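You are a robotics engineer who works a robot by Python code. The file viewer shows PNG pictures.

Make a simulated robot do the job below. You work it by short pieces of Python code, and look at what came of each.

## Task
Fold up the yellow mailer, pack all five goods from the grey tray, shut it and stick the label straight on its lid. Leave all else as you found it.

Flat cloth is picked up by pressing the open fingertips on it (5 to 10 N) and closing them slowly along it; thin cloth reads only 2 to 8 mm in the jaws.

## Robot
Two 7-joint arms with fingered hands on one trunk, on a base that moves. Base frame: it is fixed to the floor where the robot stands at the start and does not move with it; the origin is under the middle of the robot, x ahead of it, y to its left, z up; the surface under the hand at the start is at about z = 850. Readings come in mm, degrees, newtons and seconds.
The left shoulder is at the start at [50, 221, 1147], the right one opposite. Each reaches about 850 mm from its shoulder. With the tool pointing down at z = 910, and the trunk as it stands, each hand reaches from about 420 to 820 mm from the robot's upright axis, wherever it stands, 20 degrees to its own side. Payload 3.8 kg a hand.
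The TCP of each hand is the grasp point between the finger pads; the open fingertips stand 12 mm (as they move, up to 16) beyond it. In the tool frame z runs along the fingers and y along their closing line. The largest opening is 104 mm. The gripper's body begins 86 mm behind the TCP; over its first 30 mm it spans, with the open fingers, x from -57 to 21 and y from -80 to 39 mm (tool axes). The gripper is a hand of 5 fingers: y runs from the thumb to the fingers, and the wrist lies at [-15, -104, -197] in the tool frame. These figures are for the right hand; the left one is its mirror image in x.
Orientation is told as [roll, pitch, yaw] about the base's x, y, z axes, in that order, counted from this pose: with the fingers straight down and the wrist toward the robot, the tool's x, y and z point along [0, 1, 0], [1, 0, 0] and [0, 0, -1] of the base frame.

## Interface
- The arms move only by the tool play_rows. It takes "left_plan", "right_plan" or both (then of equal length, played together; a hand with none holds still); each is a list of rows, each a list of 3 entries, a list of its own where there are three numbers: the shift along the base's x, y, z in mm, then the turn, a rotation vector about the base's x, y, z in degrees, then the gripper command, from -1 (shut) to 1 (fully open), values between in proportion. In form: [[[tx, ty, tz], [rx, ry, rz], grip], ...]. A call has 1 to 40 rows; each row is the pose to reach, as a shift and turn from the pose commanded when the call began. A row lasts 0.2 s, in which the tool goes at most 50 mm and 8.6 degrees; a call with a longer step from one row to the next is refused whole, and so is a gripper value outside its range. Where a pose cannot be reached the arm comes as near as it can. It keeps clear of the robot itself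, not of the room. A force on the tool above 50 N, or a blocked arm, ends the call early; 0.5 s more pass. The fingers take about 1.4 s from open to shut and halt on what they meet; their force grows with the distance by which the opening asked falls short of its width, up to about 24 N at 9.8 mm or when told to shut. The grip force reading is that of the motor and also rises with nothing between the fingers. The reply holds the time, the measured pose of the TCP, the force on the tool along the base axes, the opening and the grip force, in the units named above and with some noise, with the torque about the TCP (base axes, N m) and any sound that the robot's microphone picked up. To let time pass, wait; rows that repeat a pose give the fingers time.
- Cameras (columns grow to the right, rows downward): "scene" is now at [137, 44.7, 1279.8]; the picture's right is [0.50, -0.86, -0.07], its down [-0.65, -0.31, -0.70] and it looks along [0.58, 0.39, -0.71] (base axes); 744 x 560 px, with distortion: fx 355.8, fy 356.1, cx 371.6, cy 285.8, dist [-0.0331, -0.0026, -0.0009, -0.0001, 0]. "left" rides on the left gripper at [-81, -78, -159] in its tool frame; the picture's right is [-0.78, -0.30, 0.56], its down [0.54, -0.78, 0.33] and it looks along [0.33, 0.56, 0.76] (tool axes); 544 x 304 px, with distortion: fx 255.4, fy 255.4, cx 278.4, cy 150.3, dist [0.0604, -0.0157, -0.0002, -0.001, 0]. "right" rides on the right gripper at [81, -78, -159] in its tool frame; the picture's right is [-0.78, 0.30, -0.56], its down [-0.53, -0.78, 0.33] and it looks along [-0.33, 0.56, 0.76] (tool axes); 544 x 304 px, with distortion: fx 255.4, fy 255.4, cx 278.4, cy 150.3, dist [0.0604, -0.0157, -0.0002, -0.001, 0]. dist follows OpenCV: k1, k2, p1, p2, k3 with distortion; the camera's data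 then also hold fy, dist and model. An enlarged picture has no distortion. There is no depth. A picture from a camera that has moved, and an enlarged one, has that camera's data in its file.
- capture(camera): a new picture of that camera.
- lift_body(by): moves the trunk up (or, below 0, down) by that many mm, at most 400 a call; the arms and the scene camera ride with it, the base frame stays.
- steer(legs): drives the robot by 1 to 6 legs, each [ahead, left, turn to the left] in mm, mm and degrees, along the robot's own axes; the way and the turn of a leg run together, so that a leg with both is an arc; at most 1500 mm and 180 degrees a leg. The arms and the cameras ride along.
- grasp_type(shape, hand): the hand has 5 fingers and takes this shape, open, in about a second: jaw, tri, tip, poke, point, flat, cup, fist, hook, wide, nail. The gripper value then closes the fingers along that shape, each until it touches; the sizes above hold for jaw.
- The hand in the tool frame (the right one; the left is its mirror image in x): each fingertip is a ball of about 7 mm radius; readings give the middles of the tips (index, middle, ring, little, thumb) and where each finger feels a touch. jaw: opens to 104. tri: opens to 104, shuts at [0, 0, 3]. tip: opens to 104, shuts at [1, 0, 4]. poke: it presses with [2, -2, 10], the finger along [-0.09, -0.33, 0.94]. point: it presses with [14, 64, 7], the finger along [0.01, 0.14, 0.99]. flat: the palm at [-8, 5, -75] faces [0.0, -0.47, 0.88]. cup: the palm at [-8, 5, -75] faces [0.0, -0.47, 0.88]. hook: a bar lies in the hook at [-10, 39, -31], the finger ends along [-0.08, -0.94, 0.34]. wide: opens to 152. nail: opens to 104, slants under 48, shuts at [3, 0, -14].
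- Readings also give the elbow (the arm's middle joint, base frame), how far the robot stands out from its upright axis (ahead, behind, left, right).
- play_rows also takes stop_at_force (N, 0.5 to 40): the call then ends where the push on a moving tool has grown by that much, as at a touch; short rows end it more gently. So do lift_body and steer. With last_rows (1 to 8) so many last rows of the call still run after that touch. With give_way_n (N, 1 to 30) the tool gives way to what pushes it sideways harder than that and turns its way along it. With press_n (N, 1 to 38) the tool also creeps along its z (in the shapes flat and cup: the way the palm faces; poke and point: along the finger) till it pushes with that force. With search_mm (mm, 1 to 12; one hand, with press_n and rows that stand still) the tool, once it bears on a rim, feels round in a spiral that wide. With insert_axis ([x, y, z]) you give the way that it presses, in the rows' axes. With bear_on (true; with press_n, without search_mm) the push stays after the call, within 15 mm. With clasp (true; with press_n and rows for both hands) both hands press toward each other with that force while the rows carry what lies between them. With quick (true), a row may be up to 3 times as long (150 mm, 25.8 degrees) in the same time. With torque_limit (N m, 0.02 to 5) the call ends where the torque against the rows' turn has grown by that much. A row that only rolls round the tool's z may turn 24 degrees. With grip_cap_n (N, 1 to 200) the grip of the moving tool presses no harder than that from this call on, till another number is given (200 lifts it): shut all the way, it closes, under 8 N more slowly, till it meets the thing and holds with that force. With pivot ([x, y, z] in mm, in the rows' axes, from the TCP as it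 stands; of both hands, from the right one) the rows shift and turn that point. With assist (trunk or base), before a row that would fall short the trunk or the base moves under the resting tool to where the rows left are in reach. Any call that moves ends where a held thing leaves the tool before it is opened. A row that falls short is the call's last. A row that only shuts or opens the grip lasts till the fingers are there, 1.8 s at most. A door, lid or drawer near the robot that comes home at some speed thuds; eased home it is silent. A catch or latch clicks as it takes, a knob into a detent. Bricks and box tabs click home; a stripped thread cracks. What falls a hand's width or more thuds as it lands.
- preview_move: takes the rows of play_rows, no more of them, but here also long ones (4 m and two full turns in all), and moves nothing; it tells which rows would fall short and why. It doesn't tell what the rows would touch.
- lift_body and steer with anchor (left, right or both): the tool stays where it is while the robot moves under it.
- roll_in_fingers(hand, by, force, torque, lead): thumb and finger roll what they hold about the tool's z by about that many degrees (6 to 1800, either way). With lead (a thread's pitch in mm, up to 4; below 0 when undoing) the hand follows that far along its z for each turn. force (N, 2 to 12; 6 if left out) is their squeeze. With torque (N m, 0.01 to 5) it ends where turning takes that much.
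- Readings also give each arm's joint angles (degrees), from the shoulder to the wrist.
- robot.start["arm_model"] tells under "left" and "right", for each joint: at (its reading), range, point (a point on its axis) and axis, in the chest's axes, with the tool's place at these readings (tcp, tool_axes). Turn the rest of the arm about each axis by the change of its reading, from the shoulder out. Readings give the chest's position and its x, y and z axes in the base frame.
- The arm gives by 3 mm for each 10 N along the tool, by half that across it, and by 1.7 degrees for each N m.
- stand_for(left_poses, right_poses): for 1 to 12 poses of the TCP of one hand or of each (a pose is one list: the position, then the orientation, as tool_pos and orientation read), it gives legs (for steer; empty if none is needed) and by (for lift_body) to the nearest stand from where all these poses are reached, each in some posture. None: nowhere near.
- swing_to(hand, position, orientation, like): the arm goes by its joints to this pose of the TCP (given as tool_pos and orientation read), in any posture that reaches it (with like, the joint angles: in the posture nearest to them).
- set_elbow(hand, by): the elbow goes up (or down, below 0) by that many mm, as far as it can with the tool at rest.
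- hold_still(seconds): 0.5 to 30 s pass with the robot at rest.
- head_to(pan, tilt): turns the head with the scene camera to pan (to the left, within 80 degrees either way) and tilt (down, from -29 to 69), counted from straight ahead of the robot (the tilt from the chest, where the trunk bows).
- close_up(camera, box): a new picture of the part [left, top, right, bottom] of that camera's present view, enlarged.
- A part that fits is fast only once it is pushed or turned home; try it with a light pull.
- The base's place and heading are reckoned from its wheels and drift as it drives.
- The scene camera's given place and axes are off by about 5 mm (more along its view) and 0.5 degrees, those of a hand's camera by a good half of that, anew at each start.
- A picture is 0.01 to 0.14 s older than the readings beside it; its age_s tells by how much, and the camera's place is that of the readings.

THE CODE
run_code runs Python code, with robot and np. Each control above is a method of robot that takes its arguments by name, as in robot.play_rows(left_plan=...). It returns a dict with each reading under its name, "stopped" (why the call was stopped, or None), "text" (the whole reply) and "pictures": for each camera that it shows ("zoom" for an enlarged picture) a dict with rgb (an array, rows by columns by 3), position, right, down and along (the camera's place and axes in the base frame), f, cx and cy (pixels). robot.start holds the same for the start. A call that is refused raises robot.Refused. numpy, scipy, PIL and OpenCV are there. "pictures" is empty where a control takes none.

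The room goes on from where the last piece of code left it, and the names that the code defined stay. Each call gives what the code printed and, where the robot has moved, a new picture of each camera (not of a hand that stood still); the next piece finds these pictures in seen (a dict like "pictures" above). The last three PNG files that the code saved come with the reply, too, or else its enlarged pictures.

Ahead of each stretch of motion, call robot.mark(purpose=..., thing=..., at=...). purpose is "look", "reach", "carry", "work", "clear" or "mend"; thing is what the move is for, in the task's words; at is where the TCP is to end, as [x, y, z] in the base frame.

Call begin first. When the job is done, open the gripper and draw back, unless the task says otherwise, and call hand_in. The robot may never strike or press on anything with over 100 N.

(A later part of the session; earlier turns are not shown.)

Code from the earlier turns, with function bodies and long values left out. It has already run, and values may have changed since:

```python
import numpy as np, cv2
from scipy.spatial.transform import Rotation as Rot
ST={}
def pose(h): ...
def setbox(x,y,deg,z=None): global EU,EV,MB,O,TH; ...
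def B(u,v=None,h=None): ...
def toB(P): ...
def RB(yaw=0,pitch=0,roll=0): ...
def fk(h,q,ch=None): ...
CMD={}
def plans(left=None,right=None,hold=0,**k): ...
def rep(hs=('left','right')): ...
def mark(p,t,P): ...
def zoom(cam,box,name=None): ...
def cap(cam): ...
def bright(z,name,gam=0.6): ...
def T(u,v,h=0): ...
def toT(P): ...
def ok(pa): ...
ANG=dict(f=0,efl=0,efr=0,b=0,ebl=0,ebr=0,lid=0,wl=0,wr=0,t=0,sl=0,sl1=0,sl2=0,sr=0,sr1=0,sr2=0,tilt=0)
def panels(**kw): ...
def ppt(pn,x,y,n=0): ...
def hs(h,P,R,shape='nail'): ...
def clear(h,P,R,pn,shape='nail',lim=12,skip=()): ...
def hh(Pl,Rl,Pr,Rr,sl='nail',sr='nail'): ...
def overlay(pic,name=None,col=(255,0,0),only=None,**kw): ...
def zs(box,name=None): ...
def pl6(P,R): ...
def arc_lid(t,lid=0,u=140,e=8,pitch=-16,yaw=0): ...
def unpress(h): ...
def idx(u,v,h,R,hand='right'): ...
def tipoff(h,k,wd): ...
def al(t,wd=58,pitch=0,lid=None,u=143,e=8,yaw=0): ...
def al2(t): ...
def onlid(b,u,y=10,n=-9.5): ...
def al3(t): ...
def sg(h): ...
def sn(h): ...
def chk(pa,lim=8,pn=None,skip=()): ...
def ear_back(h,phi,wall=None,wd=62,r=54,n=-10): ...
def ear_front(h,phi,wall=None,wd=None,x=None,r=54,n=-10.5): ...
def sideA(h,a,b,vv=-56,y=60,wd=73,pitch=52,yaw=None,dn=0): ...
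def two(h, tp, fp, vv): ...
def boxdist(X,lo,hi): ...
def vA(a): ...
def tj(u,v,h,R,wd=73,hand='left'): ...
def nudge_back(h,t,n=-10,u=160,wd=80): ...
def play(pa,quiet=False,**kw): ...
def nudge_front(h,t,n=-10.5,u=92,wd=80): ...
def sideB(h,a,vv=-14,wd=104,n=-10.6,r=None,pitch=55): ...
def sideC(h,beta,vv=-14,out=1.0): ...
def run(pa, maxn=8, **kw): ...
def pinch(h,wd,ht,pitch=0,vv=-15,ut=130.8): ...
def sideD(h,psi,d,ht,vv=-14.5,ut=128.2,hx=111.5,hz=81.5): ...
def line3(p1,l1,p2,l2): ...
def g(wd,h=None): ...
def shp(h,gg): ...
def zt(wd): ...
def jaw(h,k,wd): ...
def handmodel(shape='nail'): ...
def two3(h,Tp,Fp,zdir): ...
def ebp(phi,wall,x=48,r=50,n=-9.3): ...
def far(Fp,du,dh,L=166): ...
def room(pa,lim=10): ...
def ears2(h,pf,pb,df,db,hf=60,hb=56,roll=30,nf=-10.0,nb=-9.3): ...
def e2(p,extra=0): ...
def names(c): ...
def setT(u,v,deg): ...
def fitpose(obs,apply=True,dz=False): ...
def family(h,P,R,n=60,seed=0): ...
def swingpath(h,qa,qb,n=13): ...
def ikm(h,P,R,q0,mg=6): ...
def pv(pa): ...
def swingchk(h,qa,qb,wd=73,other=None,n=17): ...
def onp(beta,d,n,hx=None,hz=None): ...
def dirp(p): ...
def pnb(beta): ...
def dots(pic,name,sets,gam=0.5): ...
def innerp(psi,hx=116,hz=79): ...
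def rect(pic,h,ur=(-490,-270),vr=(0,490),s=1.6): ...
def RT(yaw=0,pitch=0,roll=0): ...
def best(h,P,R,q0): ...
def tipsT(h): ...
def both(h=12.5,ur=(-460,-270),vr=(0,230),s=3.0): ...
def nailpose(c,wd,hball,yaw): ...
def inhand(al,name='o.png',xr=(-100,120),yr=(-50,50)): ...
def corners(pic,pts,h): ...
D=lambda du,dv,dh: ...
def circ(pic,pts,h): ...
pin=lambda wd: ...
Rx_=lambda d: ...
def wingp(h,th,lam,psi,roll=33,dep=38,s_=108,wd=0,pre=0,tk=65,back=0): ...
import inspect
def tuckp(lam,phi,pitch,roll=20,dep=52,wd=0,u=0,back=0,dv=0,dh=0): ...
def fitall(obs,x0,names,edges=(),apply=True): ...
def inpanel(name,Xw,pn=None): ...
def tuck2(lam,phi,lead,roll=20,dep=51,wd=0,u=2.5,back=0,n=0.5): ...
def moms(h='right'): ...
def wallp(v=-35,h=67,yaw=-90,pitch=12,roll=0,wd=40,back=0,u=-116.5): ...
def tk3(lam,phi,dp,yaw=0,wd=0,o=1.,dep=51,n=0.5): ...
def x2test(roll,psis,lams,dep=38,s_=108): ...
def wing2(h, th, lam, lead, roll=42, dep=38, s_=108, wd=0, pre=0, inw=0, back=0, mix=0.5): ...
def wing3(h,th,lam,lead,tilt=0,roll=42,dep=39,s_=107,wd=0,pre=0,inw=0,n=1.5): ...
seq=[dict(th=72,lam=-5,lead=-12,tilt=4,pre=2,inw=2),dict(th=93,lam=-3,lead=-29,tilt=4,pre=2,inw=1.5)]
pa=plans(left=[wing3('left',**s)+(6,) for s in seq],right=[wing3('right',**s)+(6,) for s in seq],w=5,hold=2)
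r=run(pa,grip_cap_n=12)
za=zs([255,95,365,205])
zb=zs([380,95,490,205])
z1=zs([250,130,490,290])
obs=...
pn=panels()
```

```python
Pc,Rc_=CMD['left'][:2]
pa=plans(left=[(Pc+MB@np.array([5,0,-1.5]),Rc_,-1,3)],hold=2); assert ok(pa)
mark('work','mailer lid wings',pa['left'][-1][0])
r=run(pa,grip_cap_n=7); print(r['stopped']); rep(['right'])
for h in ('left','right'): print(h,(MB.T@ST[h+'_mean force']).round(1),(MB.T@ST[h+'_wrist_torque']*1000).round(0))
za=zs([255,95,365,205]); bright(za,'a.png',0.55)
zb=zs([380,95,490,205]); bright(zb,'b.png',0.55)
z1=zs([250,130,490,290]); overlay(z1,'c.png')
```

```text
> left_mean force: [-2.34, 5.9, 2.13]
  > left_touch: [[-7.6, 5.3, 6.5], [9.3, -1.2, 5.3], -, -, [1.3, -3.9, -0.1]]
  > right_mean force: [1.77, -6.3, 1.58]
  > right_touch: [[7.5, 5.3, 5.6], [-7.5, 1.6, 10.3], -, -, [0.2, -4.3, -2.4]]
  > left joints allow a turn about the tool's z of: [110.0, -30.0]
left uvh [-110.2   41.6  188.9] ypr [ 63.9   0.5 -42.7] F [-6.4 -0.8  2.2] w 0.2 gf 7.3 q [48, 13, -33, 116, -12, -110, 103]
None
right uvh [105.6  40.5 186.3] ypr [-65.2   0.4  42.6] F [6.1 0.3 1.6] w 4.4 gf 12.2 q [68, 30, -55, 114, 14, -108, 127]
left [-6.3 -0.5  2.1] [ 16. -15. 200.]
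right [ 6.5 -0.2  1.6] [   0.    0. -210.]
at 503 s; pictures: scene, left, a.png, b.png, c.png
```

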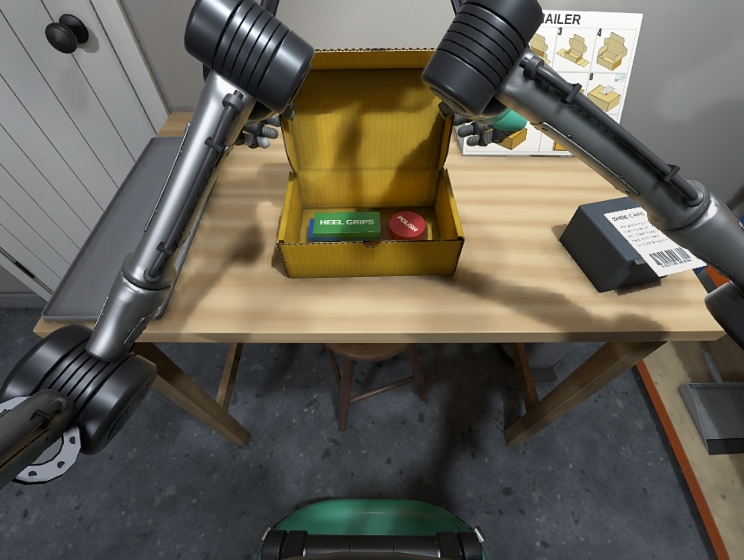

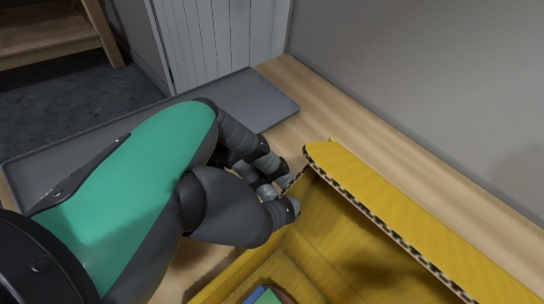

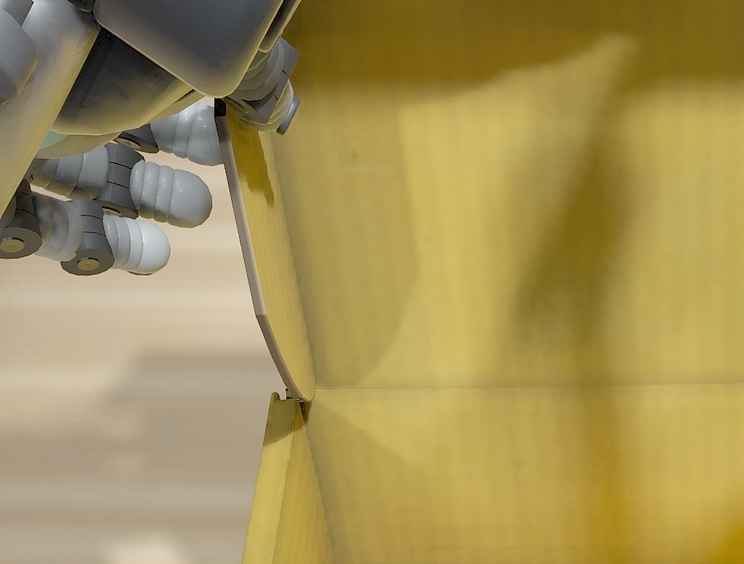

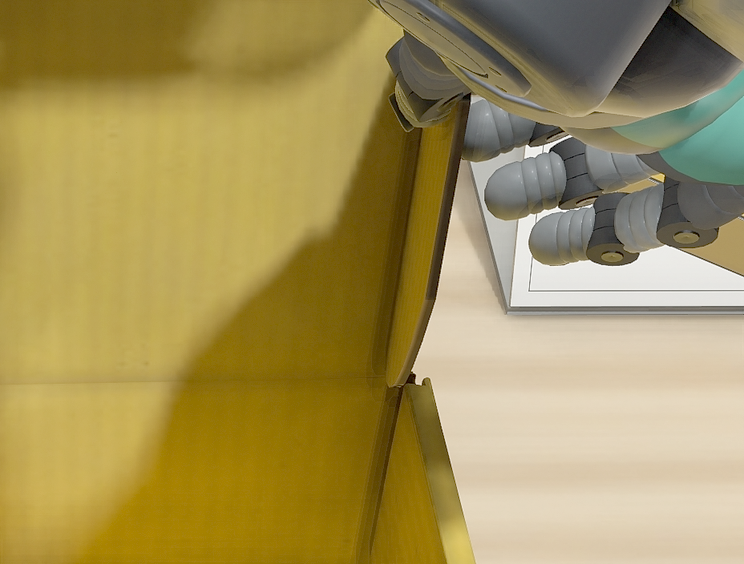

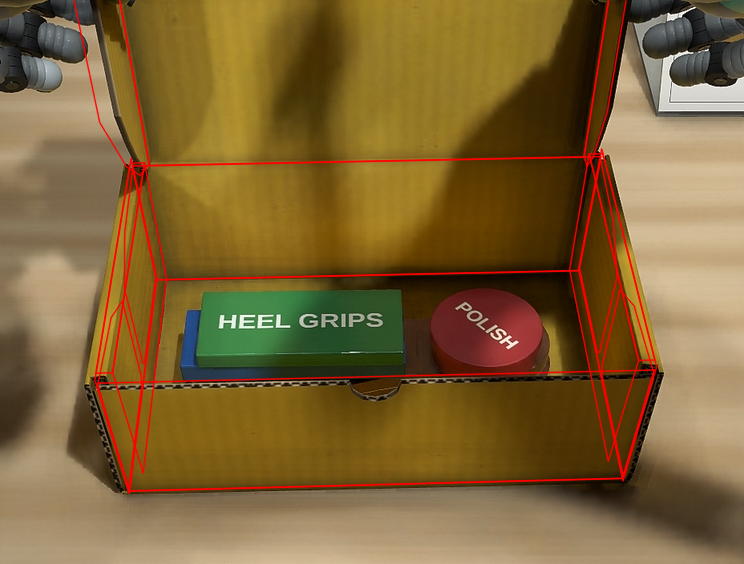

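```python
ANG.update(wl=93.5,wr=97.7,lid=-4.4)
C0={h:(CMD[h][0].copy(),CMD[h][1].copy()) for h in ('left','right')}; HG=B(0,74.5,77.5); L0=-4.4
def swing(h,lam,pre=0,tilt=0):
    Rr=MB@Rx_(lam-L0)@MB.T; P=HG+Rr@(C0[h][0]-HG); d=Rr@(C0[h][0]-HG); d-=MB[:,0]*(d@MB[:,0]); d/=np.linalg.norm(d)
    return (P-pre*d,MB@Rx_(tilt)@MB.T@Rr@C0[h][1],-1)
full=plans(left=[swing('left',l,1,3)+(8,) for l in (5,15,25,35,46)],right=[swing('right',l,1,3)+(8,) for l in (5,15,25,35,46)],w=4); print(ok(full))
for l in (25,35,46,50):
    print(l,[{k:v for k,v in clear(h,*swing(h,l,1,3)[:2],panels(lid=l),shape=shp(h,-1),lim=10).items() if k[1][0]!='w'} for h in ('left','right')],
      [toB(swing(h,l,1,3)[0]+swing(h,l,1,3)[1]@np.array(ST[h+'_fingertips'][3])).round(0) for h in ('left','right')])
pa=plans(left=[swing('left',l,1,3)+(8,) for l in (5,15,25)],right=[swing('right',l,1,3)+(8,) for l in (5,15,25)],w=4,hold=2); assert ok(pa)
mark('work','mailer lid',pa['right'][-1][0])
r=run(pa); print(r['stopped'],r.get('heard'))
for h in ('left','right'): print(h,(MB.T@ST[h+'_mean force']).round(1),(MB.T@ST[h+'_wrist_torque']*1000).round(0))
ANG.update(lid=25)
z1=zs([215,60,545,300]); overlay(z1,'a.png')
overlay(cap('left'),'b.png'); overlay(cap('right'),'c.png')
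```

```text
True
25 [{}, {}] [array([-125.,  -23.,  119.]), array([122., -25., 120.])]
35 [{}, {}] [array([-125.,  -29.,  102.]), array([122., -31., 102.])]
46 [{('itip', 'sl'): 6.4, ('itip', 'sl1'): 6.4}, {('itip', 'efr'): 5.0, ('itip', 'sr'): 0.3, ('fin', 'sr'): 8.2, ('itip', 'sr1'): 0.3, ('fin', 'sr1'): 8.2, ('itip', 'sr2'): 7.2}] [array([-125.,  -31.,   81.]), array([122., -33.,  82.])]
50 [{('thb', 'f'): 7.8, ('itip', 'efl'): 6.6, ('itip', 'sl'): 4.7, ('fin', 'sl'): 8.3, ('itip', 'sl1'): 4.7, ('fin', 'sl1'): 8.3, ('itip', 'sl2'): 8.2}, {('thb', 'f'): 7.8, ('fin', 'efr'): 8.0, ('itip', 'efr'): 0.4, ('itip', 'sr'): 0.1, ('fin', 'sr'): 3.1, ('itip', 'sr1'): 2.3, ('fin', 'sr1'): 3.1, ('itip', 'sr2'): 3.9, ('fin', 'sr2'): 8.4}] [array([-125.,  -31.,   74.]), array([122., -33.,  74.])]
  > left_mean force: [-2.94, 5.88, 2.11]
  > left_touch: [[-8.1, 5.4, 6.6], [7.8, -1.7, 6.0], -, -, [1.3, -4.1, -1.0]]
  > right_mean force: [1.39, -5.58, 0.85]
  > right_touch: [[6.9, 6.1, 4.9], [-7.0, 1.8, 9.9], -, -, [-0.4, -4.0, -1.7]]
  > left joints allow a turn about the tool's z of: [150.0, -90.0]
  > right joints allow a turn about the tool's z of: [110.0, -180.0]
left uvh [-108.8   -5.1  157.6] ypr [ 68.   14.2 -72.7] F [-6.3 -0.4  1.8] w 0.2 gf 7.4 q [28, 28, -48, 129, -45, -87, 132]
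right uvh [104.9  -9.4 155.6] ypr [-69.   13.6  72.7] F [ 5.  -0.3  0.2] w 4.2 gf 12.4 q [55, 41, -74, 128, -29, -98, 151]
None None
left [-6.5 -1.1  2.1] [-61. -96. 120.]
right [ 5.7 -0.3  0.8] [ -59.   81. -180.]
at 506 s; pictures: scene, right, left, a.png, b.png, c.png
```

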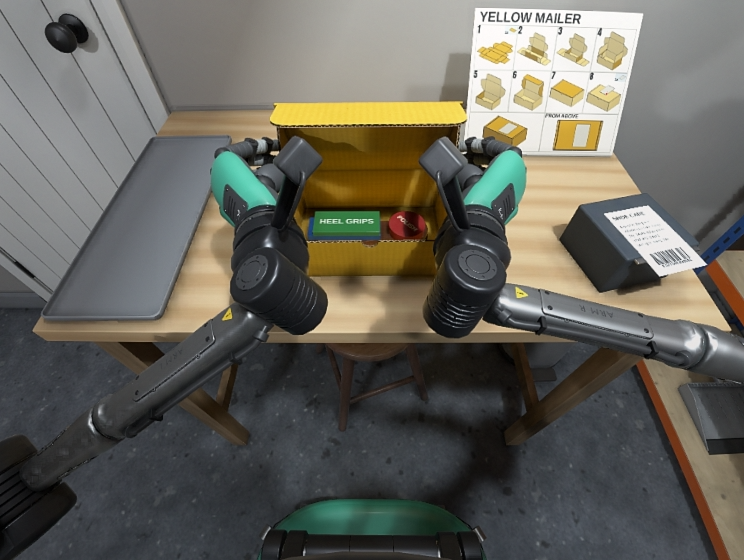

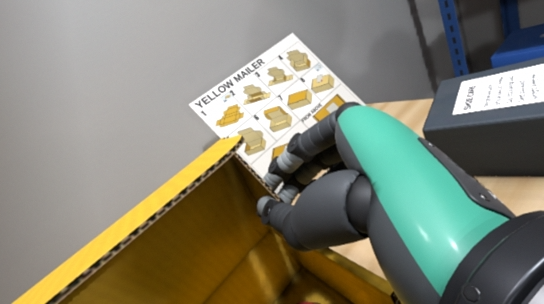

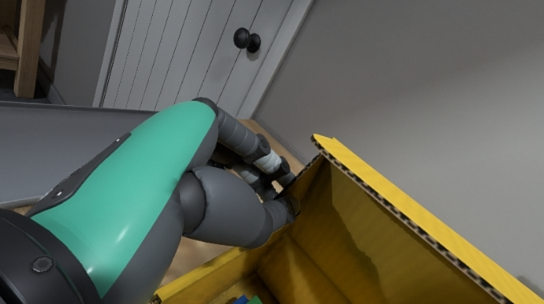

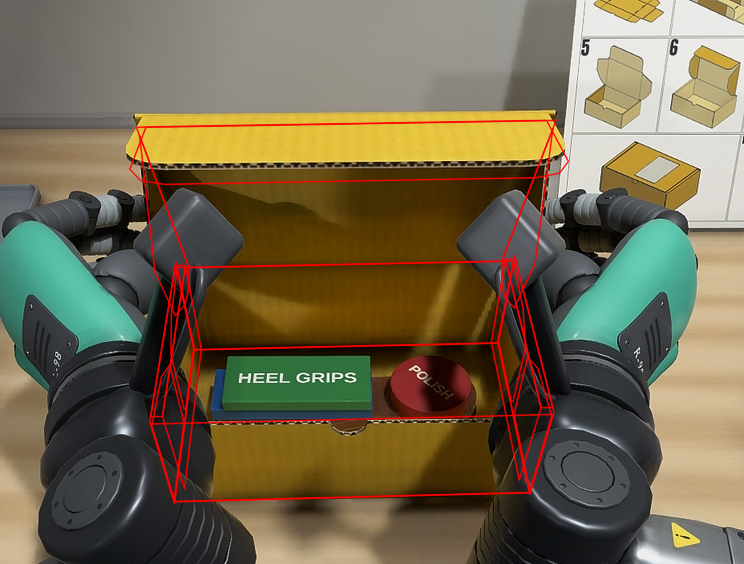

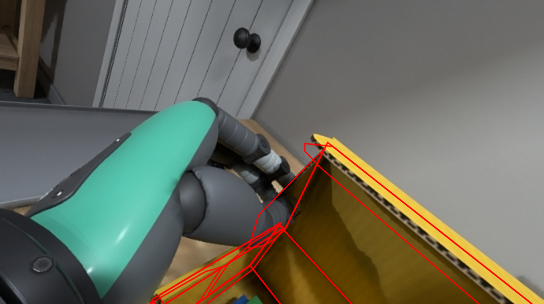

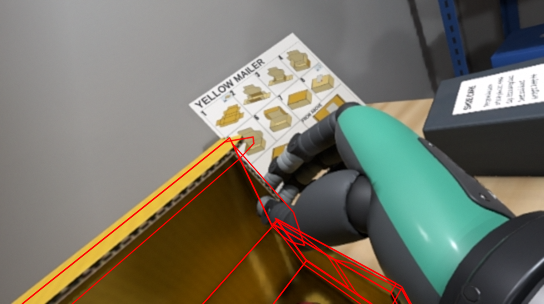

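```python
for h in ('left','right'):
    q=np.array(ST[h+'_joint angles'],float); p=swing(h,45,1,0); q,e1,e2_=ikm(h,p[0],p[1],q); print(q.round(0),[toT(x).round(0) for x in fk(h,q)[2][3:]])
pa=plans(left=[swing('left',35,1,2)+(8,),swing('left',45,1,0)+(7,)],right=[swing('right',35,1,2)+(8,),swing('right',45,1,0)+(7,)],w=4,hold=2); assert ok(pa)
r=run(pa); print(r['stopped'],r.get('heard'))
for h in ('left','right'): print(h,(MB.T@ST[h+'_mean force']).round(1),(MB.T@ST[h+'_wrist_torque']*1000).round(0))
ANG.update(lid=43)
z1=zs([215,60,545,300]); overlay(z1,'a.png')
bright(zoom('left',[200,130,544,304]),'b.png',0.5); bright(zoom('right',[0,130,344,304]),'c.png',0.5)
```

```text
[ 24.  34. -58. 120. -69. -82. 157.] [array([-355., -234.,   56.]), array([-265., -173.,   45.]), array([-67., -75.,  76.]), array([-86., -24.,  87.])]
[ 47.  40. -81. 120. -56. -95. 166.] [array([ 393., -158.,  113.]), array([ 295., -116.,   87.]), array([ 77., -71.,  76.]), array([ 92., -20.,  87.])]
  > left_mean force: [-2.8, 5.09, 2.04]
  > left_touch: [[-6.5, 7.1, 7.3], [9.4, -0.5, 5.2], -, -, [2.2, -5.3, -3.9]]
  > right_mean force: [1.94, -6.21, 1.05]
  > right_touch: [[7.3, 6.0, 4.7], [-6.8, 1.3, 8.9], -, -, [-1.4, -4.4, -1.7]]
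  > left joints allow a turn about the tool's z of: [340.0, -110.0]
  > right joints allow a turn about the tool's z of: [110.0, -270.0]
left uvh [-108.3  -27.4  126.8] ypr [ 73.   20.1 -89.5] F [-5.2 -0.4  2.6] w 0.2 gf 6.7 q [22, 33, -56, 121, -71, -81, 156]
right uvh [106.2 -29.2 124.3] ypr [-73.7  19.3  89.7] F [ 6.6 -0.6  1.7] w 3.8 gf 12.0 q [42, 40, -76, 120, -59, -93, 164]
None None
left [-5.7 -1.2  2. ] [  53. -100.  180.]
right [6.5 0.  1. ] [ -41.  138. -130.]
at 508 s; pictures: scene, right, left, a.png, b.png, c.png
```

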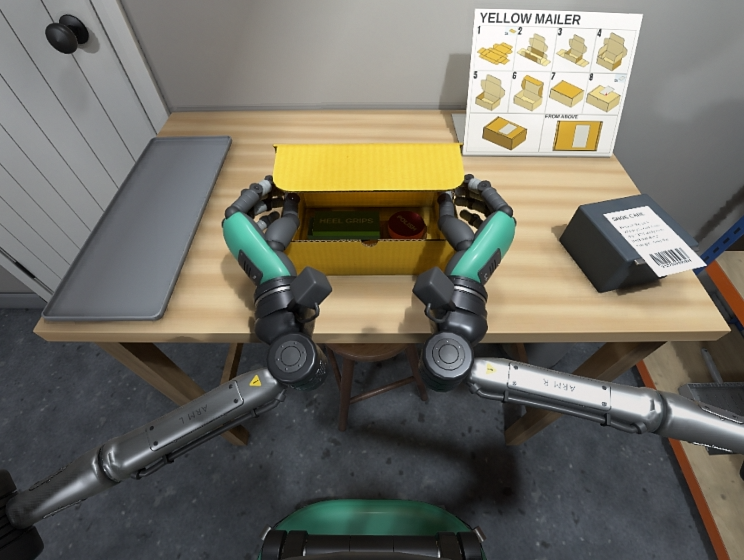

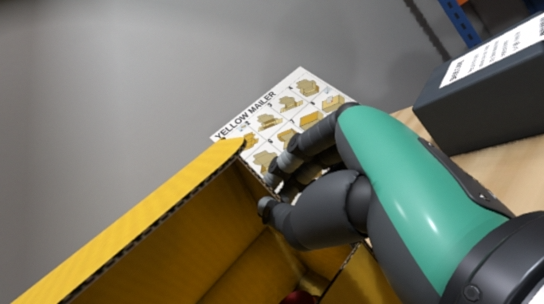

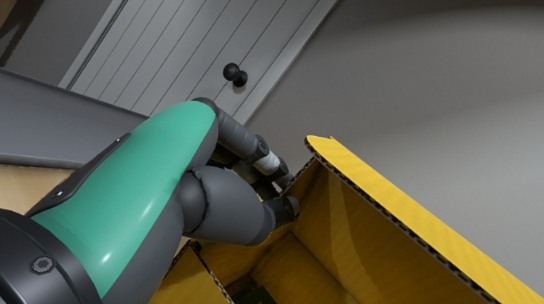

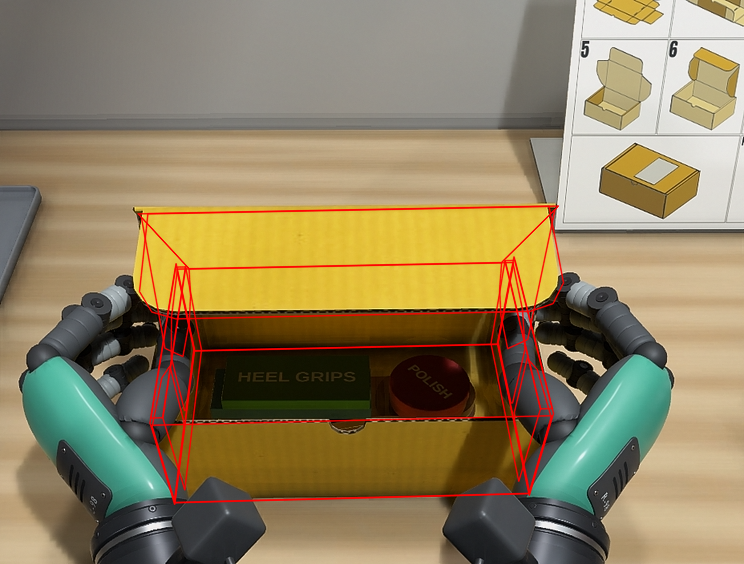

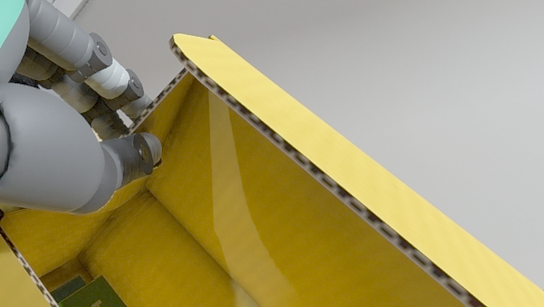

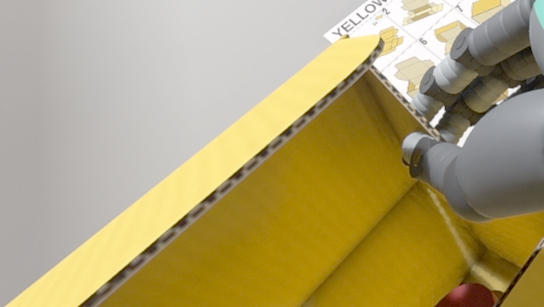

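```python
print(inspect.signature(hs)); 
nm,X,rr=hs('left',B(0,0,0),RB(0,0,0),shp('left',-1)); print(list(zip(nm,np.round(X).tolist(),np.round(rr,0)))[:80])
for h in ('left','right'): print((MB.T@pose(h)[1]).round(2))
res=[]
q0=np.array([45,27,-17,90,60,-92,-30.])
for yaw in (-30,-45,-60,-75,-90):
  for pitch in (-20,0,15,30):
    for roll in (10,0,-15,-30,-45):
        R_=RB(yaw,pitch,roll); P=B(-45,92,55)
        nm,X,rr=hs('left',P,R_,shp('left',-1)); tipm=np.array(['tip' in n for n in nm])
        dv=76.8-(X[tipm,1]-rr[tipm]).min(); P=P+MB@np.array([0,dv,0])
        c={}
        for l in (33,60): 
            for k,v_ in clear('left',P,R_,panels(lid=l),shape=shp('left',-1),lim=20).items():
                if 'tip' not in k[0]: c[k]=min(c.get(k,99),v_)
        m=min(c.values()) if c else 20
        if m<3: continue
        q,e1,e2_=ikm('left',P,R_,q0)
        if e1+e2_>0.5: continue
        ang=np.degrees(Rot.from_matrix(R_@pose('left')[1].T).magnitude())
        res.append((round(ang),yaw,pitch,roll,m,min(c,key=c.get) if c else None,q.round(0).tolist(),round(float((X[:,2]-rr).min()))))
for x in sorted(res)[:25]: print(x)
```

```text
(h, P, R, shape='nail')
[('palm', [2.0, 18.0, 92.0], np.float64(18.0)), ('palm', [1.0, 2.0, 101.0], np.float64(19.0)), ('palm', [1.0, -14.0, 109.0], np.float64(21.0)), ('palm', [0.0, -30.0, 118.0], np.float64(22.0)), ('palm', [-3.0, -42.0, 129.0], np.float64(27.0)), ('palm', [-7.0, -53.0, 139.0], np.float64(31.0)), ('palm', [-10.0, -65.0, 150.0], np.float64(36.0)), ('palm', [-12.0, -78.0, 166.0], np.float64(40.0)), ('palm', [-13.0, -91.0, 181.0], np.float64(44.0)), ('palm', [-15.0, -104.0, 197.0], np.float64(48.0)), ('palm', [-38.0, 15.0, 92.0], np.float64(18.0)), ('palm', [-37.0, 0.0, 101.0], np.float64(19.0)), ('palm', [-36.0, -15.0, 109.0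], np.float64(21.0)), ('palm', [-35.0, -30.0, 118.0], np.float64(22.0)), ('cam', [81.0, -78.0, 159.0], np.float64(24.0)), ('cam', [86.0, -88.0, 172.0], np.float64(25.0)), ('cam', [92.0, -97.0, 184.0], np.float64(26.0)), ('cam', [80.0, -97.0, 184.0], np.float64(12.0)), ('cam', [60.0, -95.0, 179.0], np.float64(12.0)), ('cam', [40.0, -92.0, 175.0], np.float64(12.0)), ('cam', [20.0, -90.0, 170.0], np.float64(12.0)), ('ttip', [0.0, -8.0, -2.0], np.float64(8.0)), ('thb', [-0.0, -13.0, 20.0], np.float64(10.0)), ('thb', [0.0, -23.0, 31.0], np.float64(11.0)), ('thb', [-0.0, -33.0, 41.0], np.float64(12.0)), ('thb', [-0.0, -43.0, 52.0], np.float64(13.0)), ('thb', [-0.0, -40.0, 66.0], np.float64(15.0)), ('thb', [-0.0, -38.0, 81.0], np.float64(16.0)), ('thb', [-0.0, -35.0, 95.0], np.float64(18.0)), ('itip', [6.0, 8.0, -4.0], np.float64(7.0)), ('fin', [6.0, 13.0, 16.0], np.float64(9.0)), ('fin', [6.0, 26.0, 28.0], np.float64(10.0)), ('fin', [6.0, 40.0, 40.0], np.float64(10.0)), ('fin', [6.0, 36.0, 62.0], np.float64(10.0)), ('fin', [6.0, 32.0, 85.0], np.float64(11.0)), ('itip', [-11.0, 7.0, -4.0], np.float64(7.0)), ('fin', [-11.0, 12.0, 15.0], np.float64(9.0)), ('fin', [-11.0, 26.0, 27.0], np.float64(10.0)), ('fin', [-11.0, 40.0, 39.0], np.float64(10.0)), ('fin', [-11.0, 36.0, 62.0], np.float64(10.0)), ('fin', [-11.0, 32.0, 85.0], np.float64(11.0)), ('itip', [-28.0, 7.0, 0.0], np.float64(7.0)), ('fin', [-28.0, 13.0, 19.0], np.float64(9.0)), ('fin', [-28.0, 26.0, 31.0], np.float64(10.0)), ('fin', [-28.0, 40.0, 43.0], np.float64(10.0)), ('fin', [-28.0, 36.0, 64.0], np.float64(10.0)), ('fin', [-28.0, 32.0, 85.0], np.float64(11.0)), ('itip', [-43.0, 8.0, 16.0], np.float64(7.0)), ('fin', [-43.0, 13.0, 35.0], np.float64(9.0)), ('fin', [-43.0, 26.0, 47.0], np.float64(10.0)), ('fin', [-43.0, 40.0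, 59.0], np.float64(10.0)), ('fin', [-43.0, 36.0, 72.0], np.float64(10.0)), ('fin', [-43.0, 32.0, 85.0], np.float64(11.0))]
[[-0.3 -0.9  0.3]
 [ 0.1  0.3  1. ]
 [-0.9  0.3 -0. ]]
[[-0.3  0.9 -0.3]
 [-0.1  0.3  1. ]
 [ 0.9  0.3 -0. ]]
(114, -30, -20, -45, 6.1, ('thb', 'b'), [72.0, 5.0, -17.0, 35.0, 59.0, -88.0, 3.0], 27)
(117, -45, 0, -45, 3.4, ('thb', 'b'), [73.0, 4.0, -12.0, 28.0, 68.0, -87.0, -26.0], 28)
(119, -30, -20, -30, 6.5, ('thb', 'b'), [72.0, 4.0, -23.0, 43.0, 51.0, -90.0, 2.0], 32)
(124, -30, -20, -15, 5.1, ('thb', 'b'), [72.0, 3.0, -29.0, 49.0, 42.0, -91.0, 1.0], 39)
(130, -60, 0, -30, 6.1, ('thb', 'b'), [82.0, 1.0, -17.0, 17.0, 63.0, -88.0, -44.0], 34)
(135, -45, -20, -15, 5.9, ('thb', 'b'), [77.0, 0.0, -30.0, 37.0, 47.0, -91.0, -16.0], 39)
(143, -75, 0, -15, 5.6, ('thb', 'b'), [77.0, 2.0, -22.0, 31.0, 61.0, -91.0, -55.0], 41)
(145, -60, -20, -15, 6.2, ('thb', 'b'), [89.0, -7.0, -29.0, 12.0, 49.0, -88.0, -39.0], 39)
at 508 s; pictures: none, as the robot has not moved
```

```python
def sl2(Ra,Rb,t): return Ra@Rot.from_rotvec(Rot.from_matrix(Ra.T@Rb).as_rotvec()*t).as_matrix()
Pl,Rl=pose('left'); Pr,Rr=pose('right'); Rl=CMD['left'][1].copy(); Rr=CMD['right'][1].copy()
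RBS=RB(-35,-15,-35); RRT=RB(0,5,10)
def Bd(*a): return MB@np.array(a,float)
wl=[(Pl+Bd(-3,0,0),Rl,g(26),4),(Pl+Bd(-8,-45,2),Rl,g(30),16),(B(-175,-75,140),sl2(Rl,RBS,.25),g(20),30),(B(-215,10,160),sl2(Rl,RBS,.6),g(5),35),(B(-165,110,135),RBS,-1,35),(B(-110,118,95),RBS,-1,30)]
wr=[(Pr+Bd(3,0,0),Rr,g(26),4),(Pr+Bd(8,-45,2),Rr,g(30),16),(B(175,-75,150),sl2(Rr,RRT,.25),g(40),30),(B(165,-40,235),sl2(Rr,RRT,.6),g(55),35),(B(70,-15,262),RRT,g(60),35),(B(15,-15,250),RRT,g(60),30)]
pa=plans(left=wl,right=wr,w=8)
for l in (43,33,25): chk({k:v[6:] for k,v in pa.items()},pn=panels(lid=l,wl=90,wr=90,t=58),lim=10)
room(pa); print(ok(pa))
for h in pa:
    q=np.array(ST[h+'_joint angles'],float)
    for p in pa[h][::3]:
        q,e1,e2_=ikm(h,p[0],p[1],q,mg=2); print(h[0],toB(p[0]).round(0),round((p[2]+1)*52),q.round(0),round(e1,1))
```

```text
17 rows; near: {} hands (128, 'cam', 'cam', 0)
17 rows; near: {} hands (128, 'cam', 'cam', 0)
17 rows; near: {} hands (128, 'cam', 'cam', 0)
room {}
PREVIEW left hand would fall short: row 9, 10, 20, 21, 22, 23 (row 9: joint 4 at its end (1 is at the shoulder); short by 15.0 mm and 8.0 degrees; another posture of the arm reaches the last pose; with assist the robot looks for a place from which the rows are in reach)
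right hand would fall short: row 10, 11, 12, 13, 14, 15, 16, 17, 18, 19, 20, 21, 22, 23 (row 10: joint 4 at its end (1 is at the shoulder); short by 10.0 mm and 4.0 degrees; another posture of the arm reaches the last pose; with assist the robot looks for a place from which the rows are in reach)
left fingertips at the last pose, as now bent (base frame): [[550.0, 414.0, 941.0], [548.0, 430.0, 935.0], [550.0, 446.0, 929.0], [555.0, 465.0, 931.0], [535.0, 425.0, 945.0]]
right fingertips at the last pose, as now bent (base frame): [[463.0, 272.0, 1098.0], [463.0, 254.0, 1094.0], [468.0, 239.0, 1097.0], [472.0, 222.0, 1105.0], [447.0, 261.0, 1097.0]]
False
l [-107.  -26.  125.] 6 [ 22.  33. -56. 120. -70. -81. 156.] 0.0
l [-114.  -54.  128.] 28 [ 19.  36. -57. 126. -72. -83. 156.] 0.0
l [-145.  -74.  134.] 25 [ 16.  57. -53. 139. -58. -74. 156.] 0.0
l [-184.  -56.  144.] 17 [ 27.  89. -49. 142. -34. -45. 166.] 1.2
l [-207.   -7.  156.] 8 [ 45.  88. -47. 124.  57. -14.  80.] 0.0
l [-198.   43.  152.] 3 [ 58.  62. -41.  96.  97. -53.  23.] 0.0
l [-173.   94.  139.] 1 [ 81.  34. -50.  54.  96. -82.   1.] 0.0
l [-118.  117.  101.] 0 [ 90.  12. -55.  19.  93. -85. -15.] 0.0
r [102. -29. 123.] 3 [ 42.  39. -76. 120. -59. -92. 164.] 0.0
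r [110. -38. 125.] 27 [ 41.  41. -77. 122. -59. -93. 164.] 0.0
r [121. -74. 129.] 31 [ 39.  47. -78. 130. -60. -94. 162.] 0.0
r [175. -75. 151.] 40 [  86.   71. -116.  142.  -38.  -83.  166.] 9.8
r [168. -52. 206.] 50 [ 146.   73. -145.  142.    9.  -53.  142.] 19.3
r [140. -34. 242.] 56 [ 159.   60. -141.  136.   47.  -48.  116.] 0.0
r [ 87. -20. 257.] 59 [ 153.   43. -128.  118.   82.  -49.   84.] 0.0
r [ 22. -15. 252.] 60 [ 148.   30. -122.  109.   90.  -52.   81.] 0.0
at 508 s; pictures: scene
```

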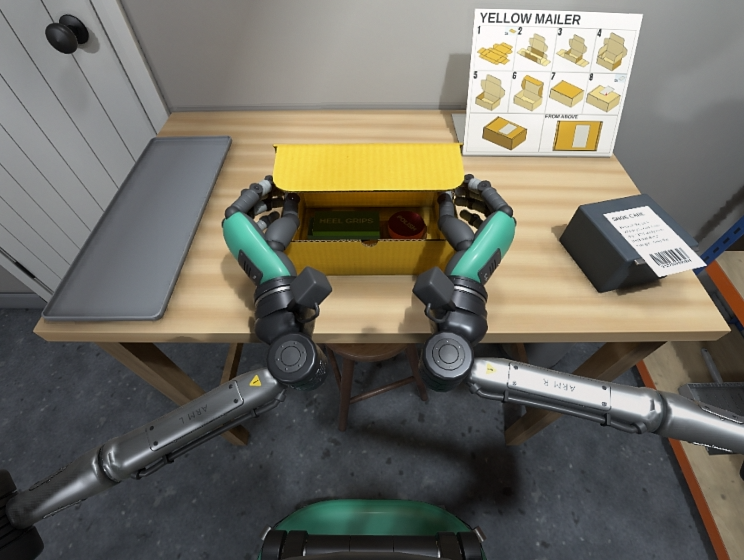

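```python
def wrist(h,P,R): return P+R@np.array([-15*sg(h),-104,-197.])
SHO={'left':T(-214,-316,299),'right':T(228,-316,299)}
res=[]
for yaw in (0,-10,-20,-30,-40):
  for pitch in (-25,-20,-15,-10,-5):
    for roll in (0,-15,-30,-45):
        R_=RB(yaw,pitch,roll); P=B(-55,92,65)
        nm,X,rr=hs('left',P,R_,shp('left',-1)); tipm=np.array(['tip' in n for n in nm])
        dv=76.8-(X[tipm,1]-rr[tipm]).min(); P=P+MB@np.array([0,dv,0])
        c={}
        for k,v_ in clear('left',P,R_,panels(lid=35),shape=shp('left',-1),lim=20).items():
            if 'tip' not in k[0]: c[k]=min(c.get(k,99),v_)
        m=min(c.values()) if c else 20
        if m<2: continue
        res.append((round(np.linalg.norm(wrist('left',P,R_)-SHO['left'])),yaw,pitch,roll,m,min(c,key=c.get) if c else None,toB(P).round(0).tolist()))
for x in sorted(res)[:10]: print(x)
RBS=RB(-20,-20,-25)
def Rz_(a): return Rot.from_euler('z',a,degrees=True).as_matrix()
Rl1=Rz_(16)@Rl; Rr1=Rz_(-16)@Rr
wl=[(Pl+Bd(-3,0,0),Rl,g(26),4),(Pl+Bd(-8,-42,2),Rl,g(30),16),(B(-180,-62,135),Rl1,g(20),30),(B(-222,5,160),sl2(Rl1,RBS,.3),g(5),30),(B(-205,70,165),sl2(Rl1,RBS,.75),-1,30),(B(-160,100,150),RBS,-1,30)]
wr=[(Pr+Bd(3,0,0),Rr,g(26),4),(Pr+Bd(8,-42,2),Rr,g(30),16),(B(180,-62,135),Rr1,g(36),30),(B(205,10,195),sl2(Rr1,RRT,.3),g(50),30),(B(140,15,265),sl2(Rr1,RRT,.7),g(60),30),(B(15,-15,250),RRT,g(60),35)]
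pa=plans(left=wl,right=wr,w=8)
for l in (43,33,25): chk({k:v[7:] for k,v in pa.items()},pn=panels(lid=l,wl=90,wr=90,t=58),lim=10)
room(pa); print(ok(pa))
for h in pa:
    q=np.array(ST[h+'_joint angles'],float)
    for i,p in enumerate(pa[h]):
        q,e1,e2_=ikm(h,p[0],p[1],q,mg=2)
        if i%3==0: print(h[0],toB(p[0]).round(0),round((p[2]+1)*52),q.round(0),round(e1,1),round(np.linalg.norm(wrist(h,p[0],p[1])-SHO[h])))
```

```text
(531, 0, -15, -15, 4.1, ('thb', 'lid'), [-55.0, 92.0, 65.0])
(534, -30, -10, 0, 2.7, ('thb', 'lid'), [-55.0, 91.0, 65.0])
(534, -30, -5, -15, 2.7, ('thb', 'b'), [-55.0, 91.0, 65.0])
(534, 0, -20, -30, 4.3, ('thb', 'b'), [-55.0, 92.0, 65.0])
(536, -20, -10, -15, 3.8, ('thb', 'b'), [-55.0, 92.0, 65.0])
(536, 0, -25, -45, 3.2, ('thb', 'b'), [-55.0, 92.0, 65.0])
(538, -10, -15, -30, 4.1, ('thb', 'b'), [-55.0, 92.0, 65.0])
(540, -40, -10, 0, 2.8, ('thb', 'lid'), [-55.0, 90.0, 65.0])
(541, -10, -15, -15, 4.9, ('thb', 'b'), [-55.0, 92.0, 65.0])
(544, -20, -10, -30, 3.9, ('thb', 'b'), [-55.0, 92.0, 65.0])
17 rows; near: {} hands (86, 'cam', 'cam', 0)
17 rows; near: {} hands (86, 'cam', 'cam', 0)
17 rows; near: {} hands (86, 'cam', 'cam', 0)
room {}
True
l [-107.  -26.  125.] 5 [ 22.  33. -56. 120. -70. -81. 156.] 0.0 359
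l [-114.  -53.  128.] 28 [ 19.  36. -57. 125. -72. -83. 156.] 0.0 336
l [-172.  -63.  134.] 21 [ 16.  35. -53. 126. -74. -93. 152.] 0.0 332
l [-204.  -24.  149.] 11 [ 18.  54. -42. 136. -45. -78. 144.] 0.0 286
l [-220.   13.  161.] 4 [ 26.  73. -33. 135.  -7. -55. 133.] 0.0 292
l [-213.   41.  163.] 2 [ 46.  73. -38. 122.  40. -43.  91.] 0.0 350
l [-206.   68.  165.] 0 [ 63.  59. -42. 100.  73. -61.  47.] 0.0 441
l [-174.   91.  155.] 0 [ 79.  38. -49.  71.  81. -82.  24.] 0.0 537
r [102. -29. 123.] 3 [ 42.  39. -76. 120. -59. -92. 164.] 0.0 363
r [110. -39. 125.] 27 [ 41.  42. -77. 122. -59. -93. 164.] 0.0 352
r [133. -69. 129.] 32 [ 39.  44. -77. 127. -62. -99. 162.] 0.0 330
r [187. -42. 151.] 40 [  41.   50.  -70.  130.  -52. -100.  155.] 0.0 318
r [204.   8. 193.] 50 [ 52.  63. -62. 134. -22. -79. 139.] 0.0 298
r [172.  13. 230.] 55 [ 65.  64. -57. 135.   9. -73. 113.] 0.0 295
r [136.  14. 264.] 60 [ 80.  55. -55. 126.  38. -77.  86.] 0.0 336
r [ 48.  -7. 254.] 60 [ 89.  38. -60. 115.  51. -89.  73.] 0.0 384
at 508 s; pictures: scene
```

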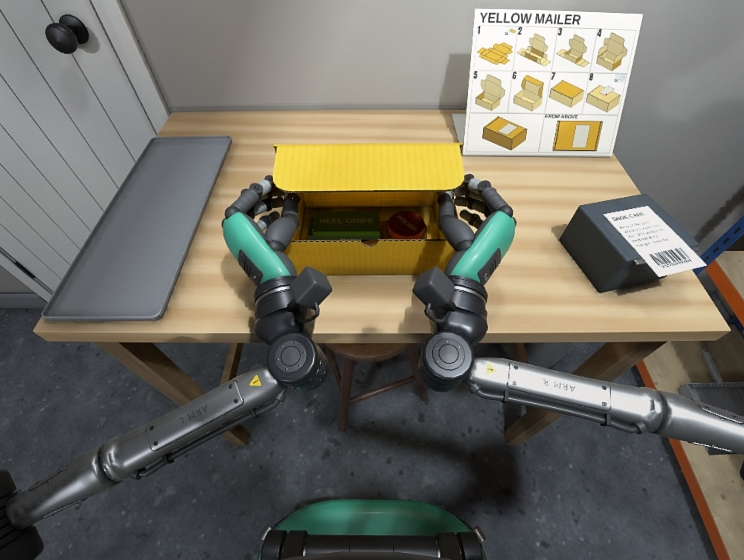

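```python
pa=plans(left=wl[:2],right=wr[:2],w=8)
n=4
pa={'left':[(Pl+Bd(-3,0,0)*min(1,(i+1)/3),Rl,-1+(g(26)+1)*min(1,(i+1)/3)) for i in range(n)]+[(Pl+Bd(-3,0,0)+Bd(-5,-42,2)*t,Rl,g(28)) for t in (.2,.55,.9,1)],
    'right':[(Pr+Bd(3,0,0)*min(1,(i+1)/3),Rr,-1+(g(26)+1)*min(1,(i+1)/3)) for i in range(n)]+[(Pr+Bd(3,0,0)+Bd(5,-42,2)*t,Rr,g(28)) for t in (.2,.55,.9,1)]}
assert ok(pa)
mark('clear','mailer lid wings',pa['right'][-1][0])
r=run(pa,grip_cap_n=200); print(r['stopped'],r.get('heard'))
ANG.update(lid=35,wl=90,wr=90)
z1=zs([215,60,545,300]); overlay(z1,'a.png')
overlay(cap('left'),'b.png'); overlay(cap('right'),'c.png')
```

```text
> left joints allow a turn about the tool's z of: [170.0, -80.0]
  > right joints allow a turn about the tool's z of: [80.0, -170.0]
left uvh [-117.1  -68.9  130. ] ypr [ 72.4  20.3 -89.2] F [-0.2 -0.4  0.3] w 26.6 gf 0.2 q [16, 37, -57, 128, -74, -84, 155]
right uvh [114.  -72.7 126.1] ypr [-73.2  19.6  89.5] F [ 0.1 -0.3  0. ] w 28.2 gf 0.1 q [35, 44, -75, 128, -64, -94, 162]
None None
at 510 s; pictures: scene, right, left, a.png, b.png, c.png
```

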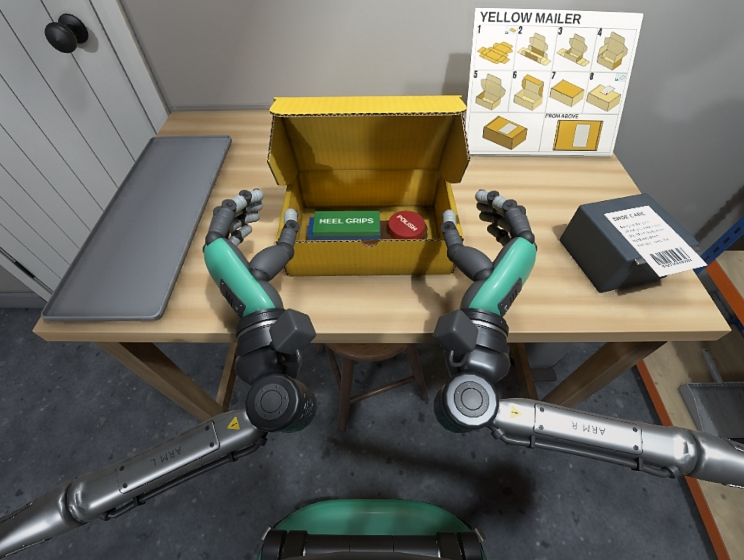

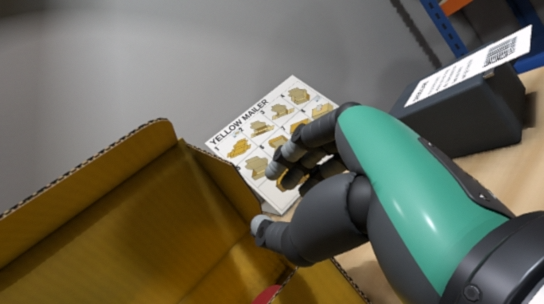

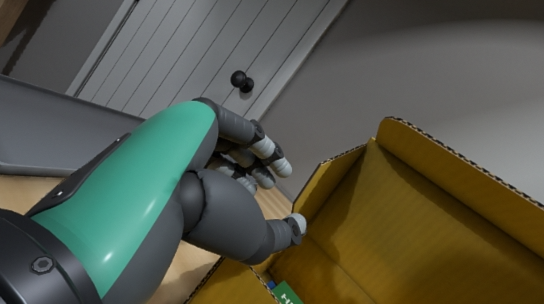

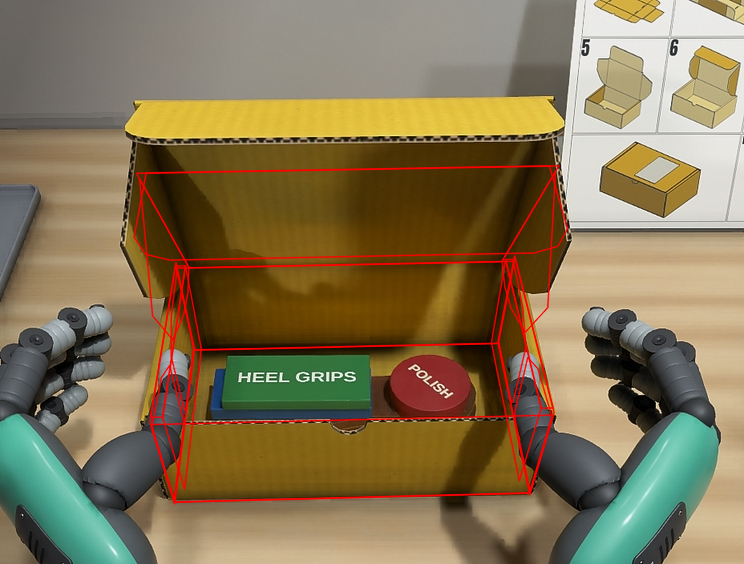

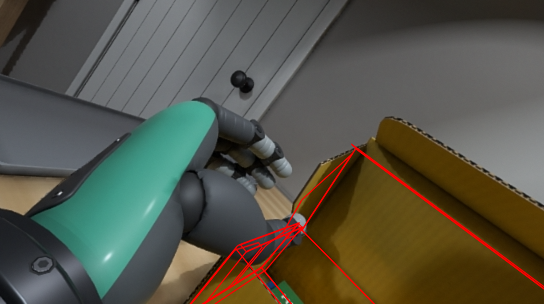

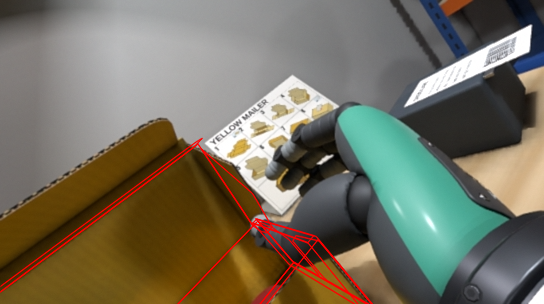

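```python
za=zs([255,120,345,210]); bright(za,'a.png',0.5)
zb=zs([410,120,500,210]); bright(zb,'b.png',0.5)
zc=zoom('right',[200,130,340,304]); bright(zc,'c.png',0.45)
```

```text
at 510 s; pictures: a.png, b.png, c.png
```

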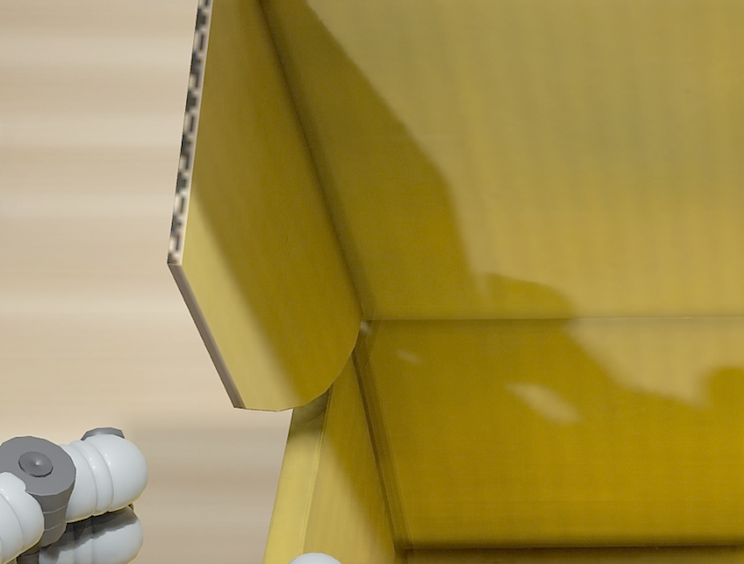

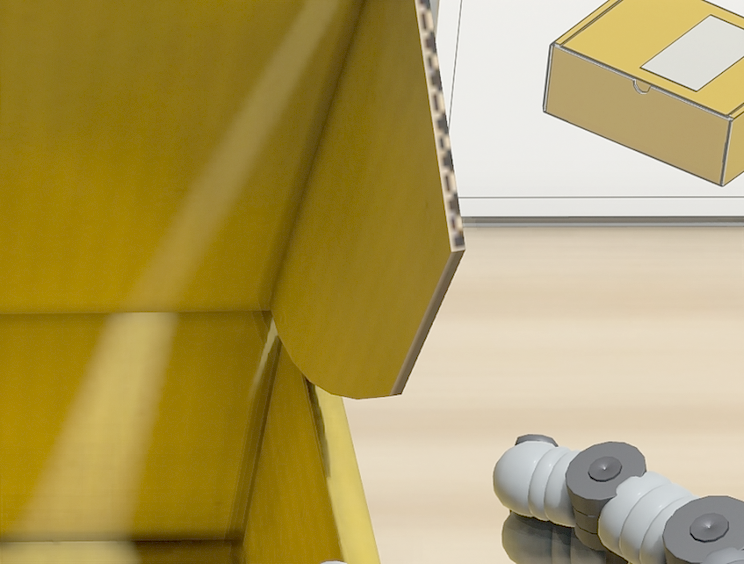

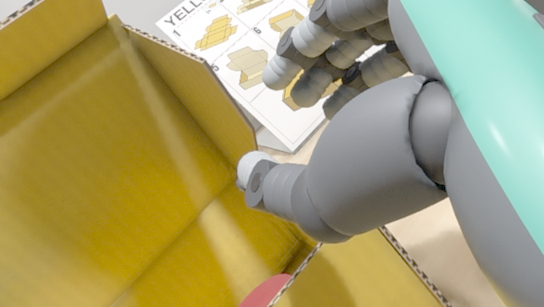

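```python
obs=[(z1,(135,102),('lid',-111,143.5,-2)),(z1,(554,98),('lid',111,143.5,-2)),(z1,(122,243),('wl',114,66,-1.1)),(z1,(570,238),('wr',114,66,-1.1)),(z1,(348,420),(0,-75.6,77)),
(za,(174,264),('wl',114,66,-1.1)),(za,(239,407),('wl',61,66,-1.1)),(zb,(459,250),('wr',114,66,-1.1)),(zb,(398,394),('wr',61,66,-1.1)),(za,(363,319),('lid',-109,0,0)),(zb,(270,311),('lid',109,0,0)),(zc,(205,62),('wr',114,66,-1.1)),(z1,(165,498),(-122,-76,0))]
ed=[(z1,(200,140),('t',-90,69.5,-1),('t',90,69.5,-1)),(z1,(500,136),('t',-90,69.5,-1),('t',90,69.5,-1)),(z1,(250,423),(-100,-75.6,77),(100,-75.6,77)),(z1,(450,420),(-100,-75.6,77),(100,-75.6,77)),(z1,(250,499),(-100,-76.8,0),(100,-76.8,0)),(z1,(420,496),(-100,-76.8,0),(100,-76.8,0))]
x=fitall(obs,[20,58,80,80],['lid','t','wl','wr'],ed); overlay(z1,'a.png')
res=[]
for yaw in (-10,-20,-30,-40,-50,-60):
  for pitch in (-30,-25,-20,-15,-10,0):
    for roll in (0,-15,-30,-45):
        R_=RB(yaw,pitch,roll); P=B(-60,92,62)
        nm,X,rr=hs('left',P,R_,shp('left',-1)); tipm=np.array(['tip' in n for n in nm])
        dv=76.8-(X[tipm,1]-rr[tipm]).min(); P=P+MB@np.array([0,dv,0])
        c={}
        for k,v_ in clear('left',P,R_,panels(),shape=shp('left',-1),lim=20).items():
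            if 'tip' not in k[0]: c[k]=min(c.get(k,99),v_)
        m=min(c.values()) if c else 20
        if m<2: continue
        res.append((round(np.linalg.norm(wrist('left',P,R_)-SHO['left'])),yaw,pitch,roll,m,min(c,key=c.get) if c else None,toB(P).round(0).tolist()))
for x in sorted(res)[:12]: print(x)
```

```text
pose [ -1.4 172.9   1.1] {'lid': np.float64(20.0), 't': np.float64(57.2), 'wl': np.float64(81.1), 'wr': np.float64(80.8)} res [-0.2, -1.1, -0.2, -0.4, -0.1, 0.7, -0.1, 1.4, -0.1, -0.7, -0.3, -1.1, 0.3, 0.6, 0.3, -0.1, -0.9, 1.5, 0.6, -1.3, -1.3, -0.9, 0.1, -2.9, 0.9, 1.9, 0.5, -0.5, 1.9, 1.3, -1.2, -2.0]
(575, -20, -20, -15, 3.1, ('thb', 'lid'), [-60.0, 92.0, 62.0])
(575, -10, -25, -30, 4.2, ('thb', 'lid'), [-60.0, 92.0, 62.0])
(579, -20, -20, -30, 4.0, ('thb', 'lid'), [-60.0, 92.0, 62.0])
(581, -10, -25, -15, 5.8, ('thb', 'lid'), [-60.0, 92.0, 62.0])
(582, -10, -30, -45, 4.8, ('thb', 'lid'), [-60.0, 92.0, 62.0])
(583, -20, -20, -45, 2.3, ('thb', 'lid'), [-60.0, 92.0, 62.0])
(584, -50, -10, -15, 4.7, ('thb', 'b'), [-60.0, 90.0, 62.0])
(584, -40, -15, -15, 5.0, ('thb', 'lid'), [-60.0, 91.0, 62.0])
(585, -30, -15, -30, 4.4, ('thb', 'lid'), [-60.0, 92.0, 62.0])
(587, -30, -20, -15, 6.2, ('thb', 'lid'), [-60.0, 91.0, 62.0])
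(587, -10, -25, 0, 4.8, ('thb', 'lid'), [-60.0, 92.0, 62.0])
(589, -20, -25, 0, 5.2, ('thb', 'lid'), [-60.0, 92.0, 62.0])
at 510 s; pictures: a.png
```

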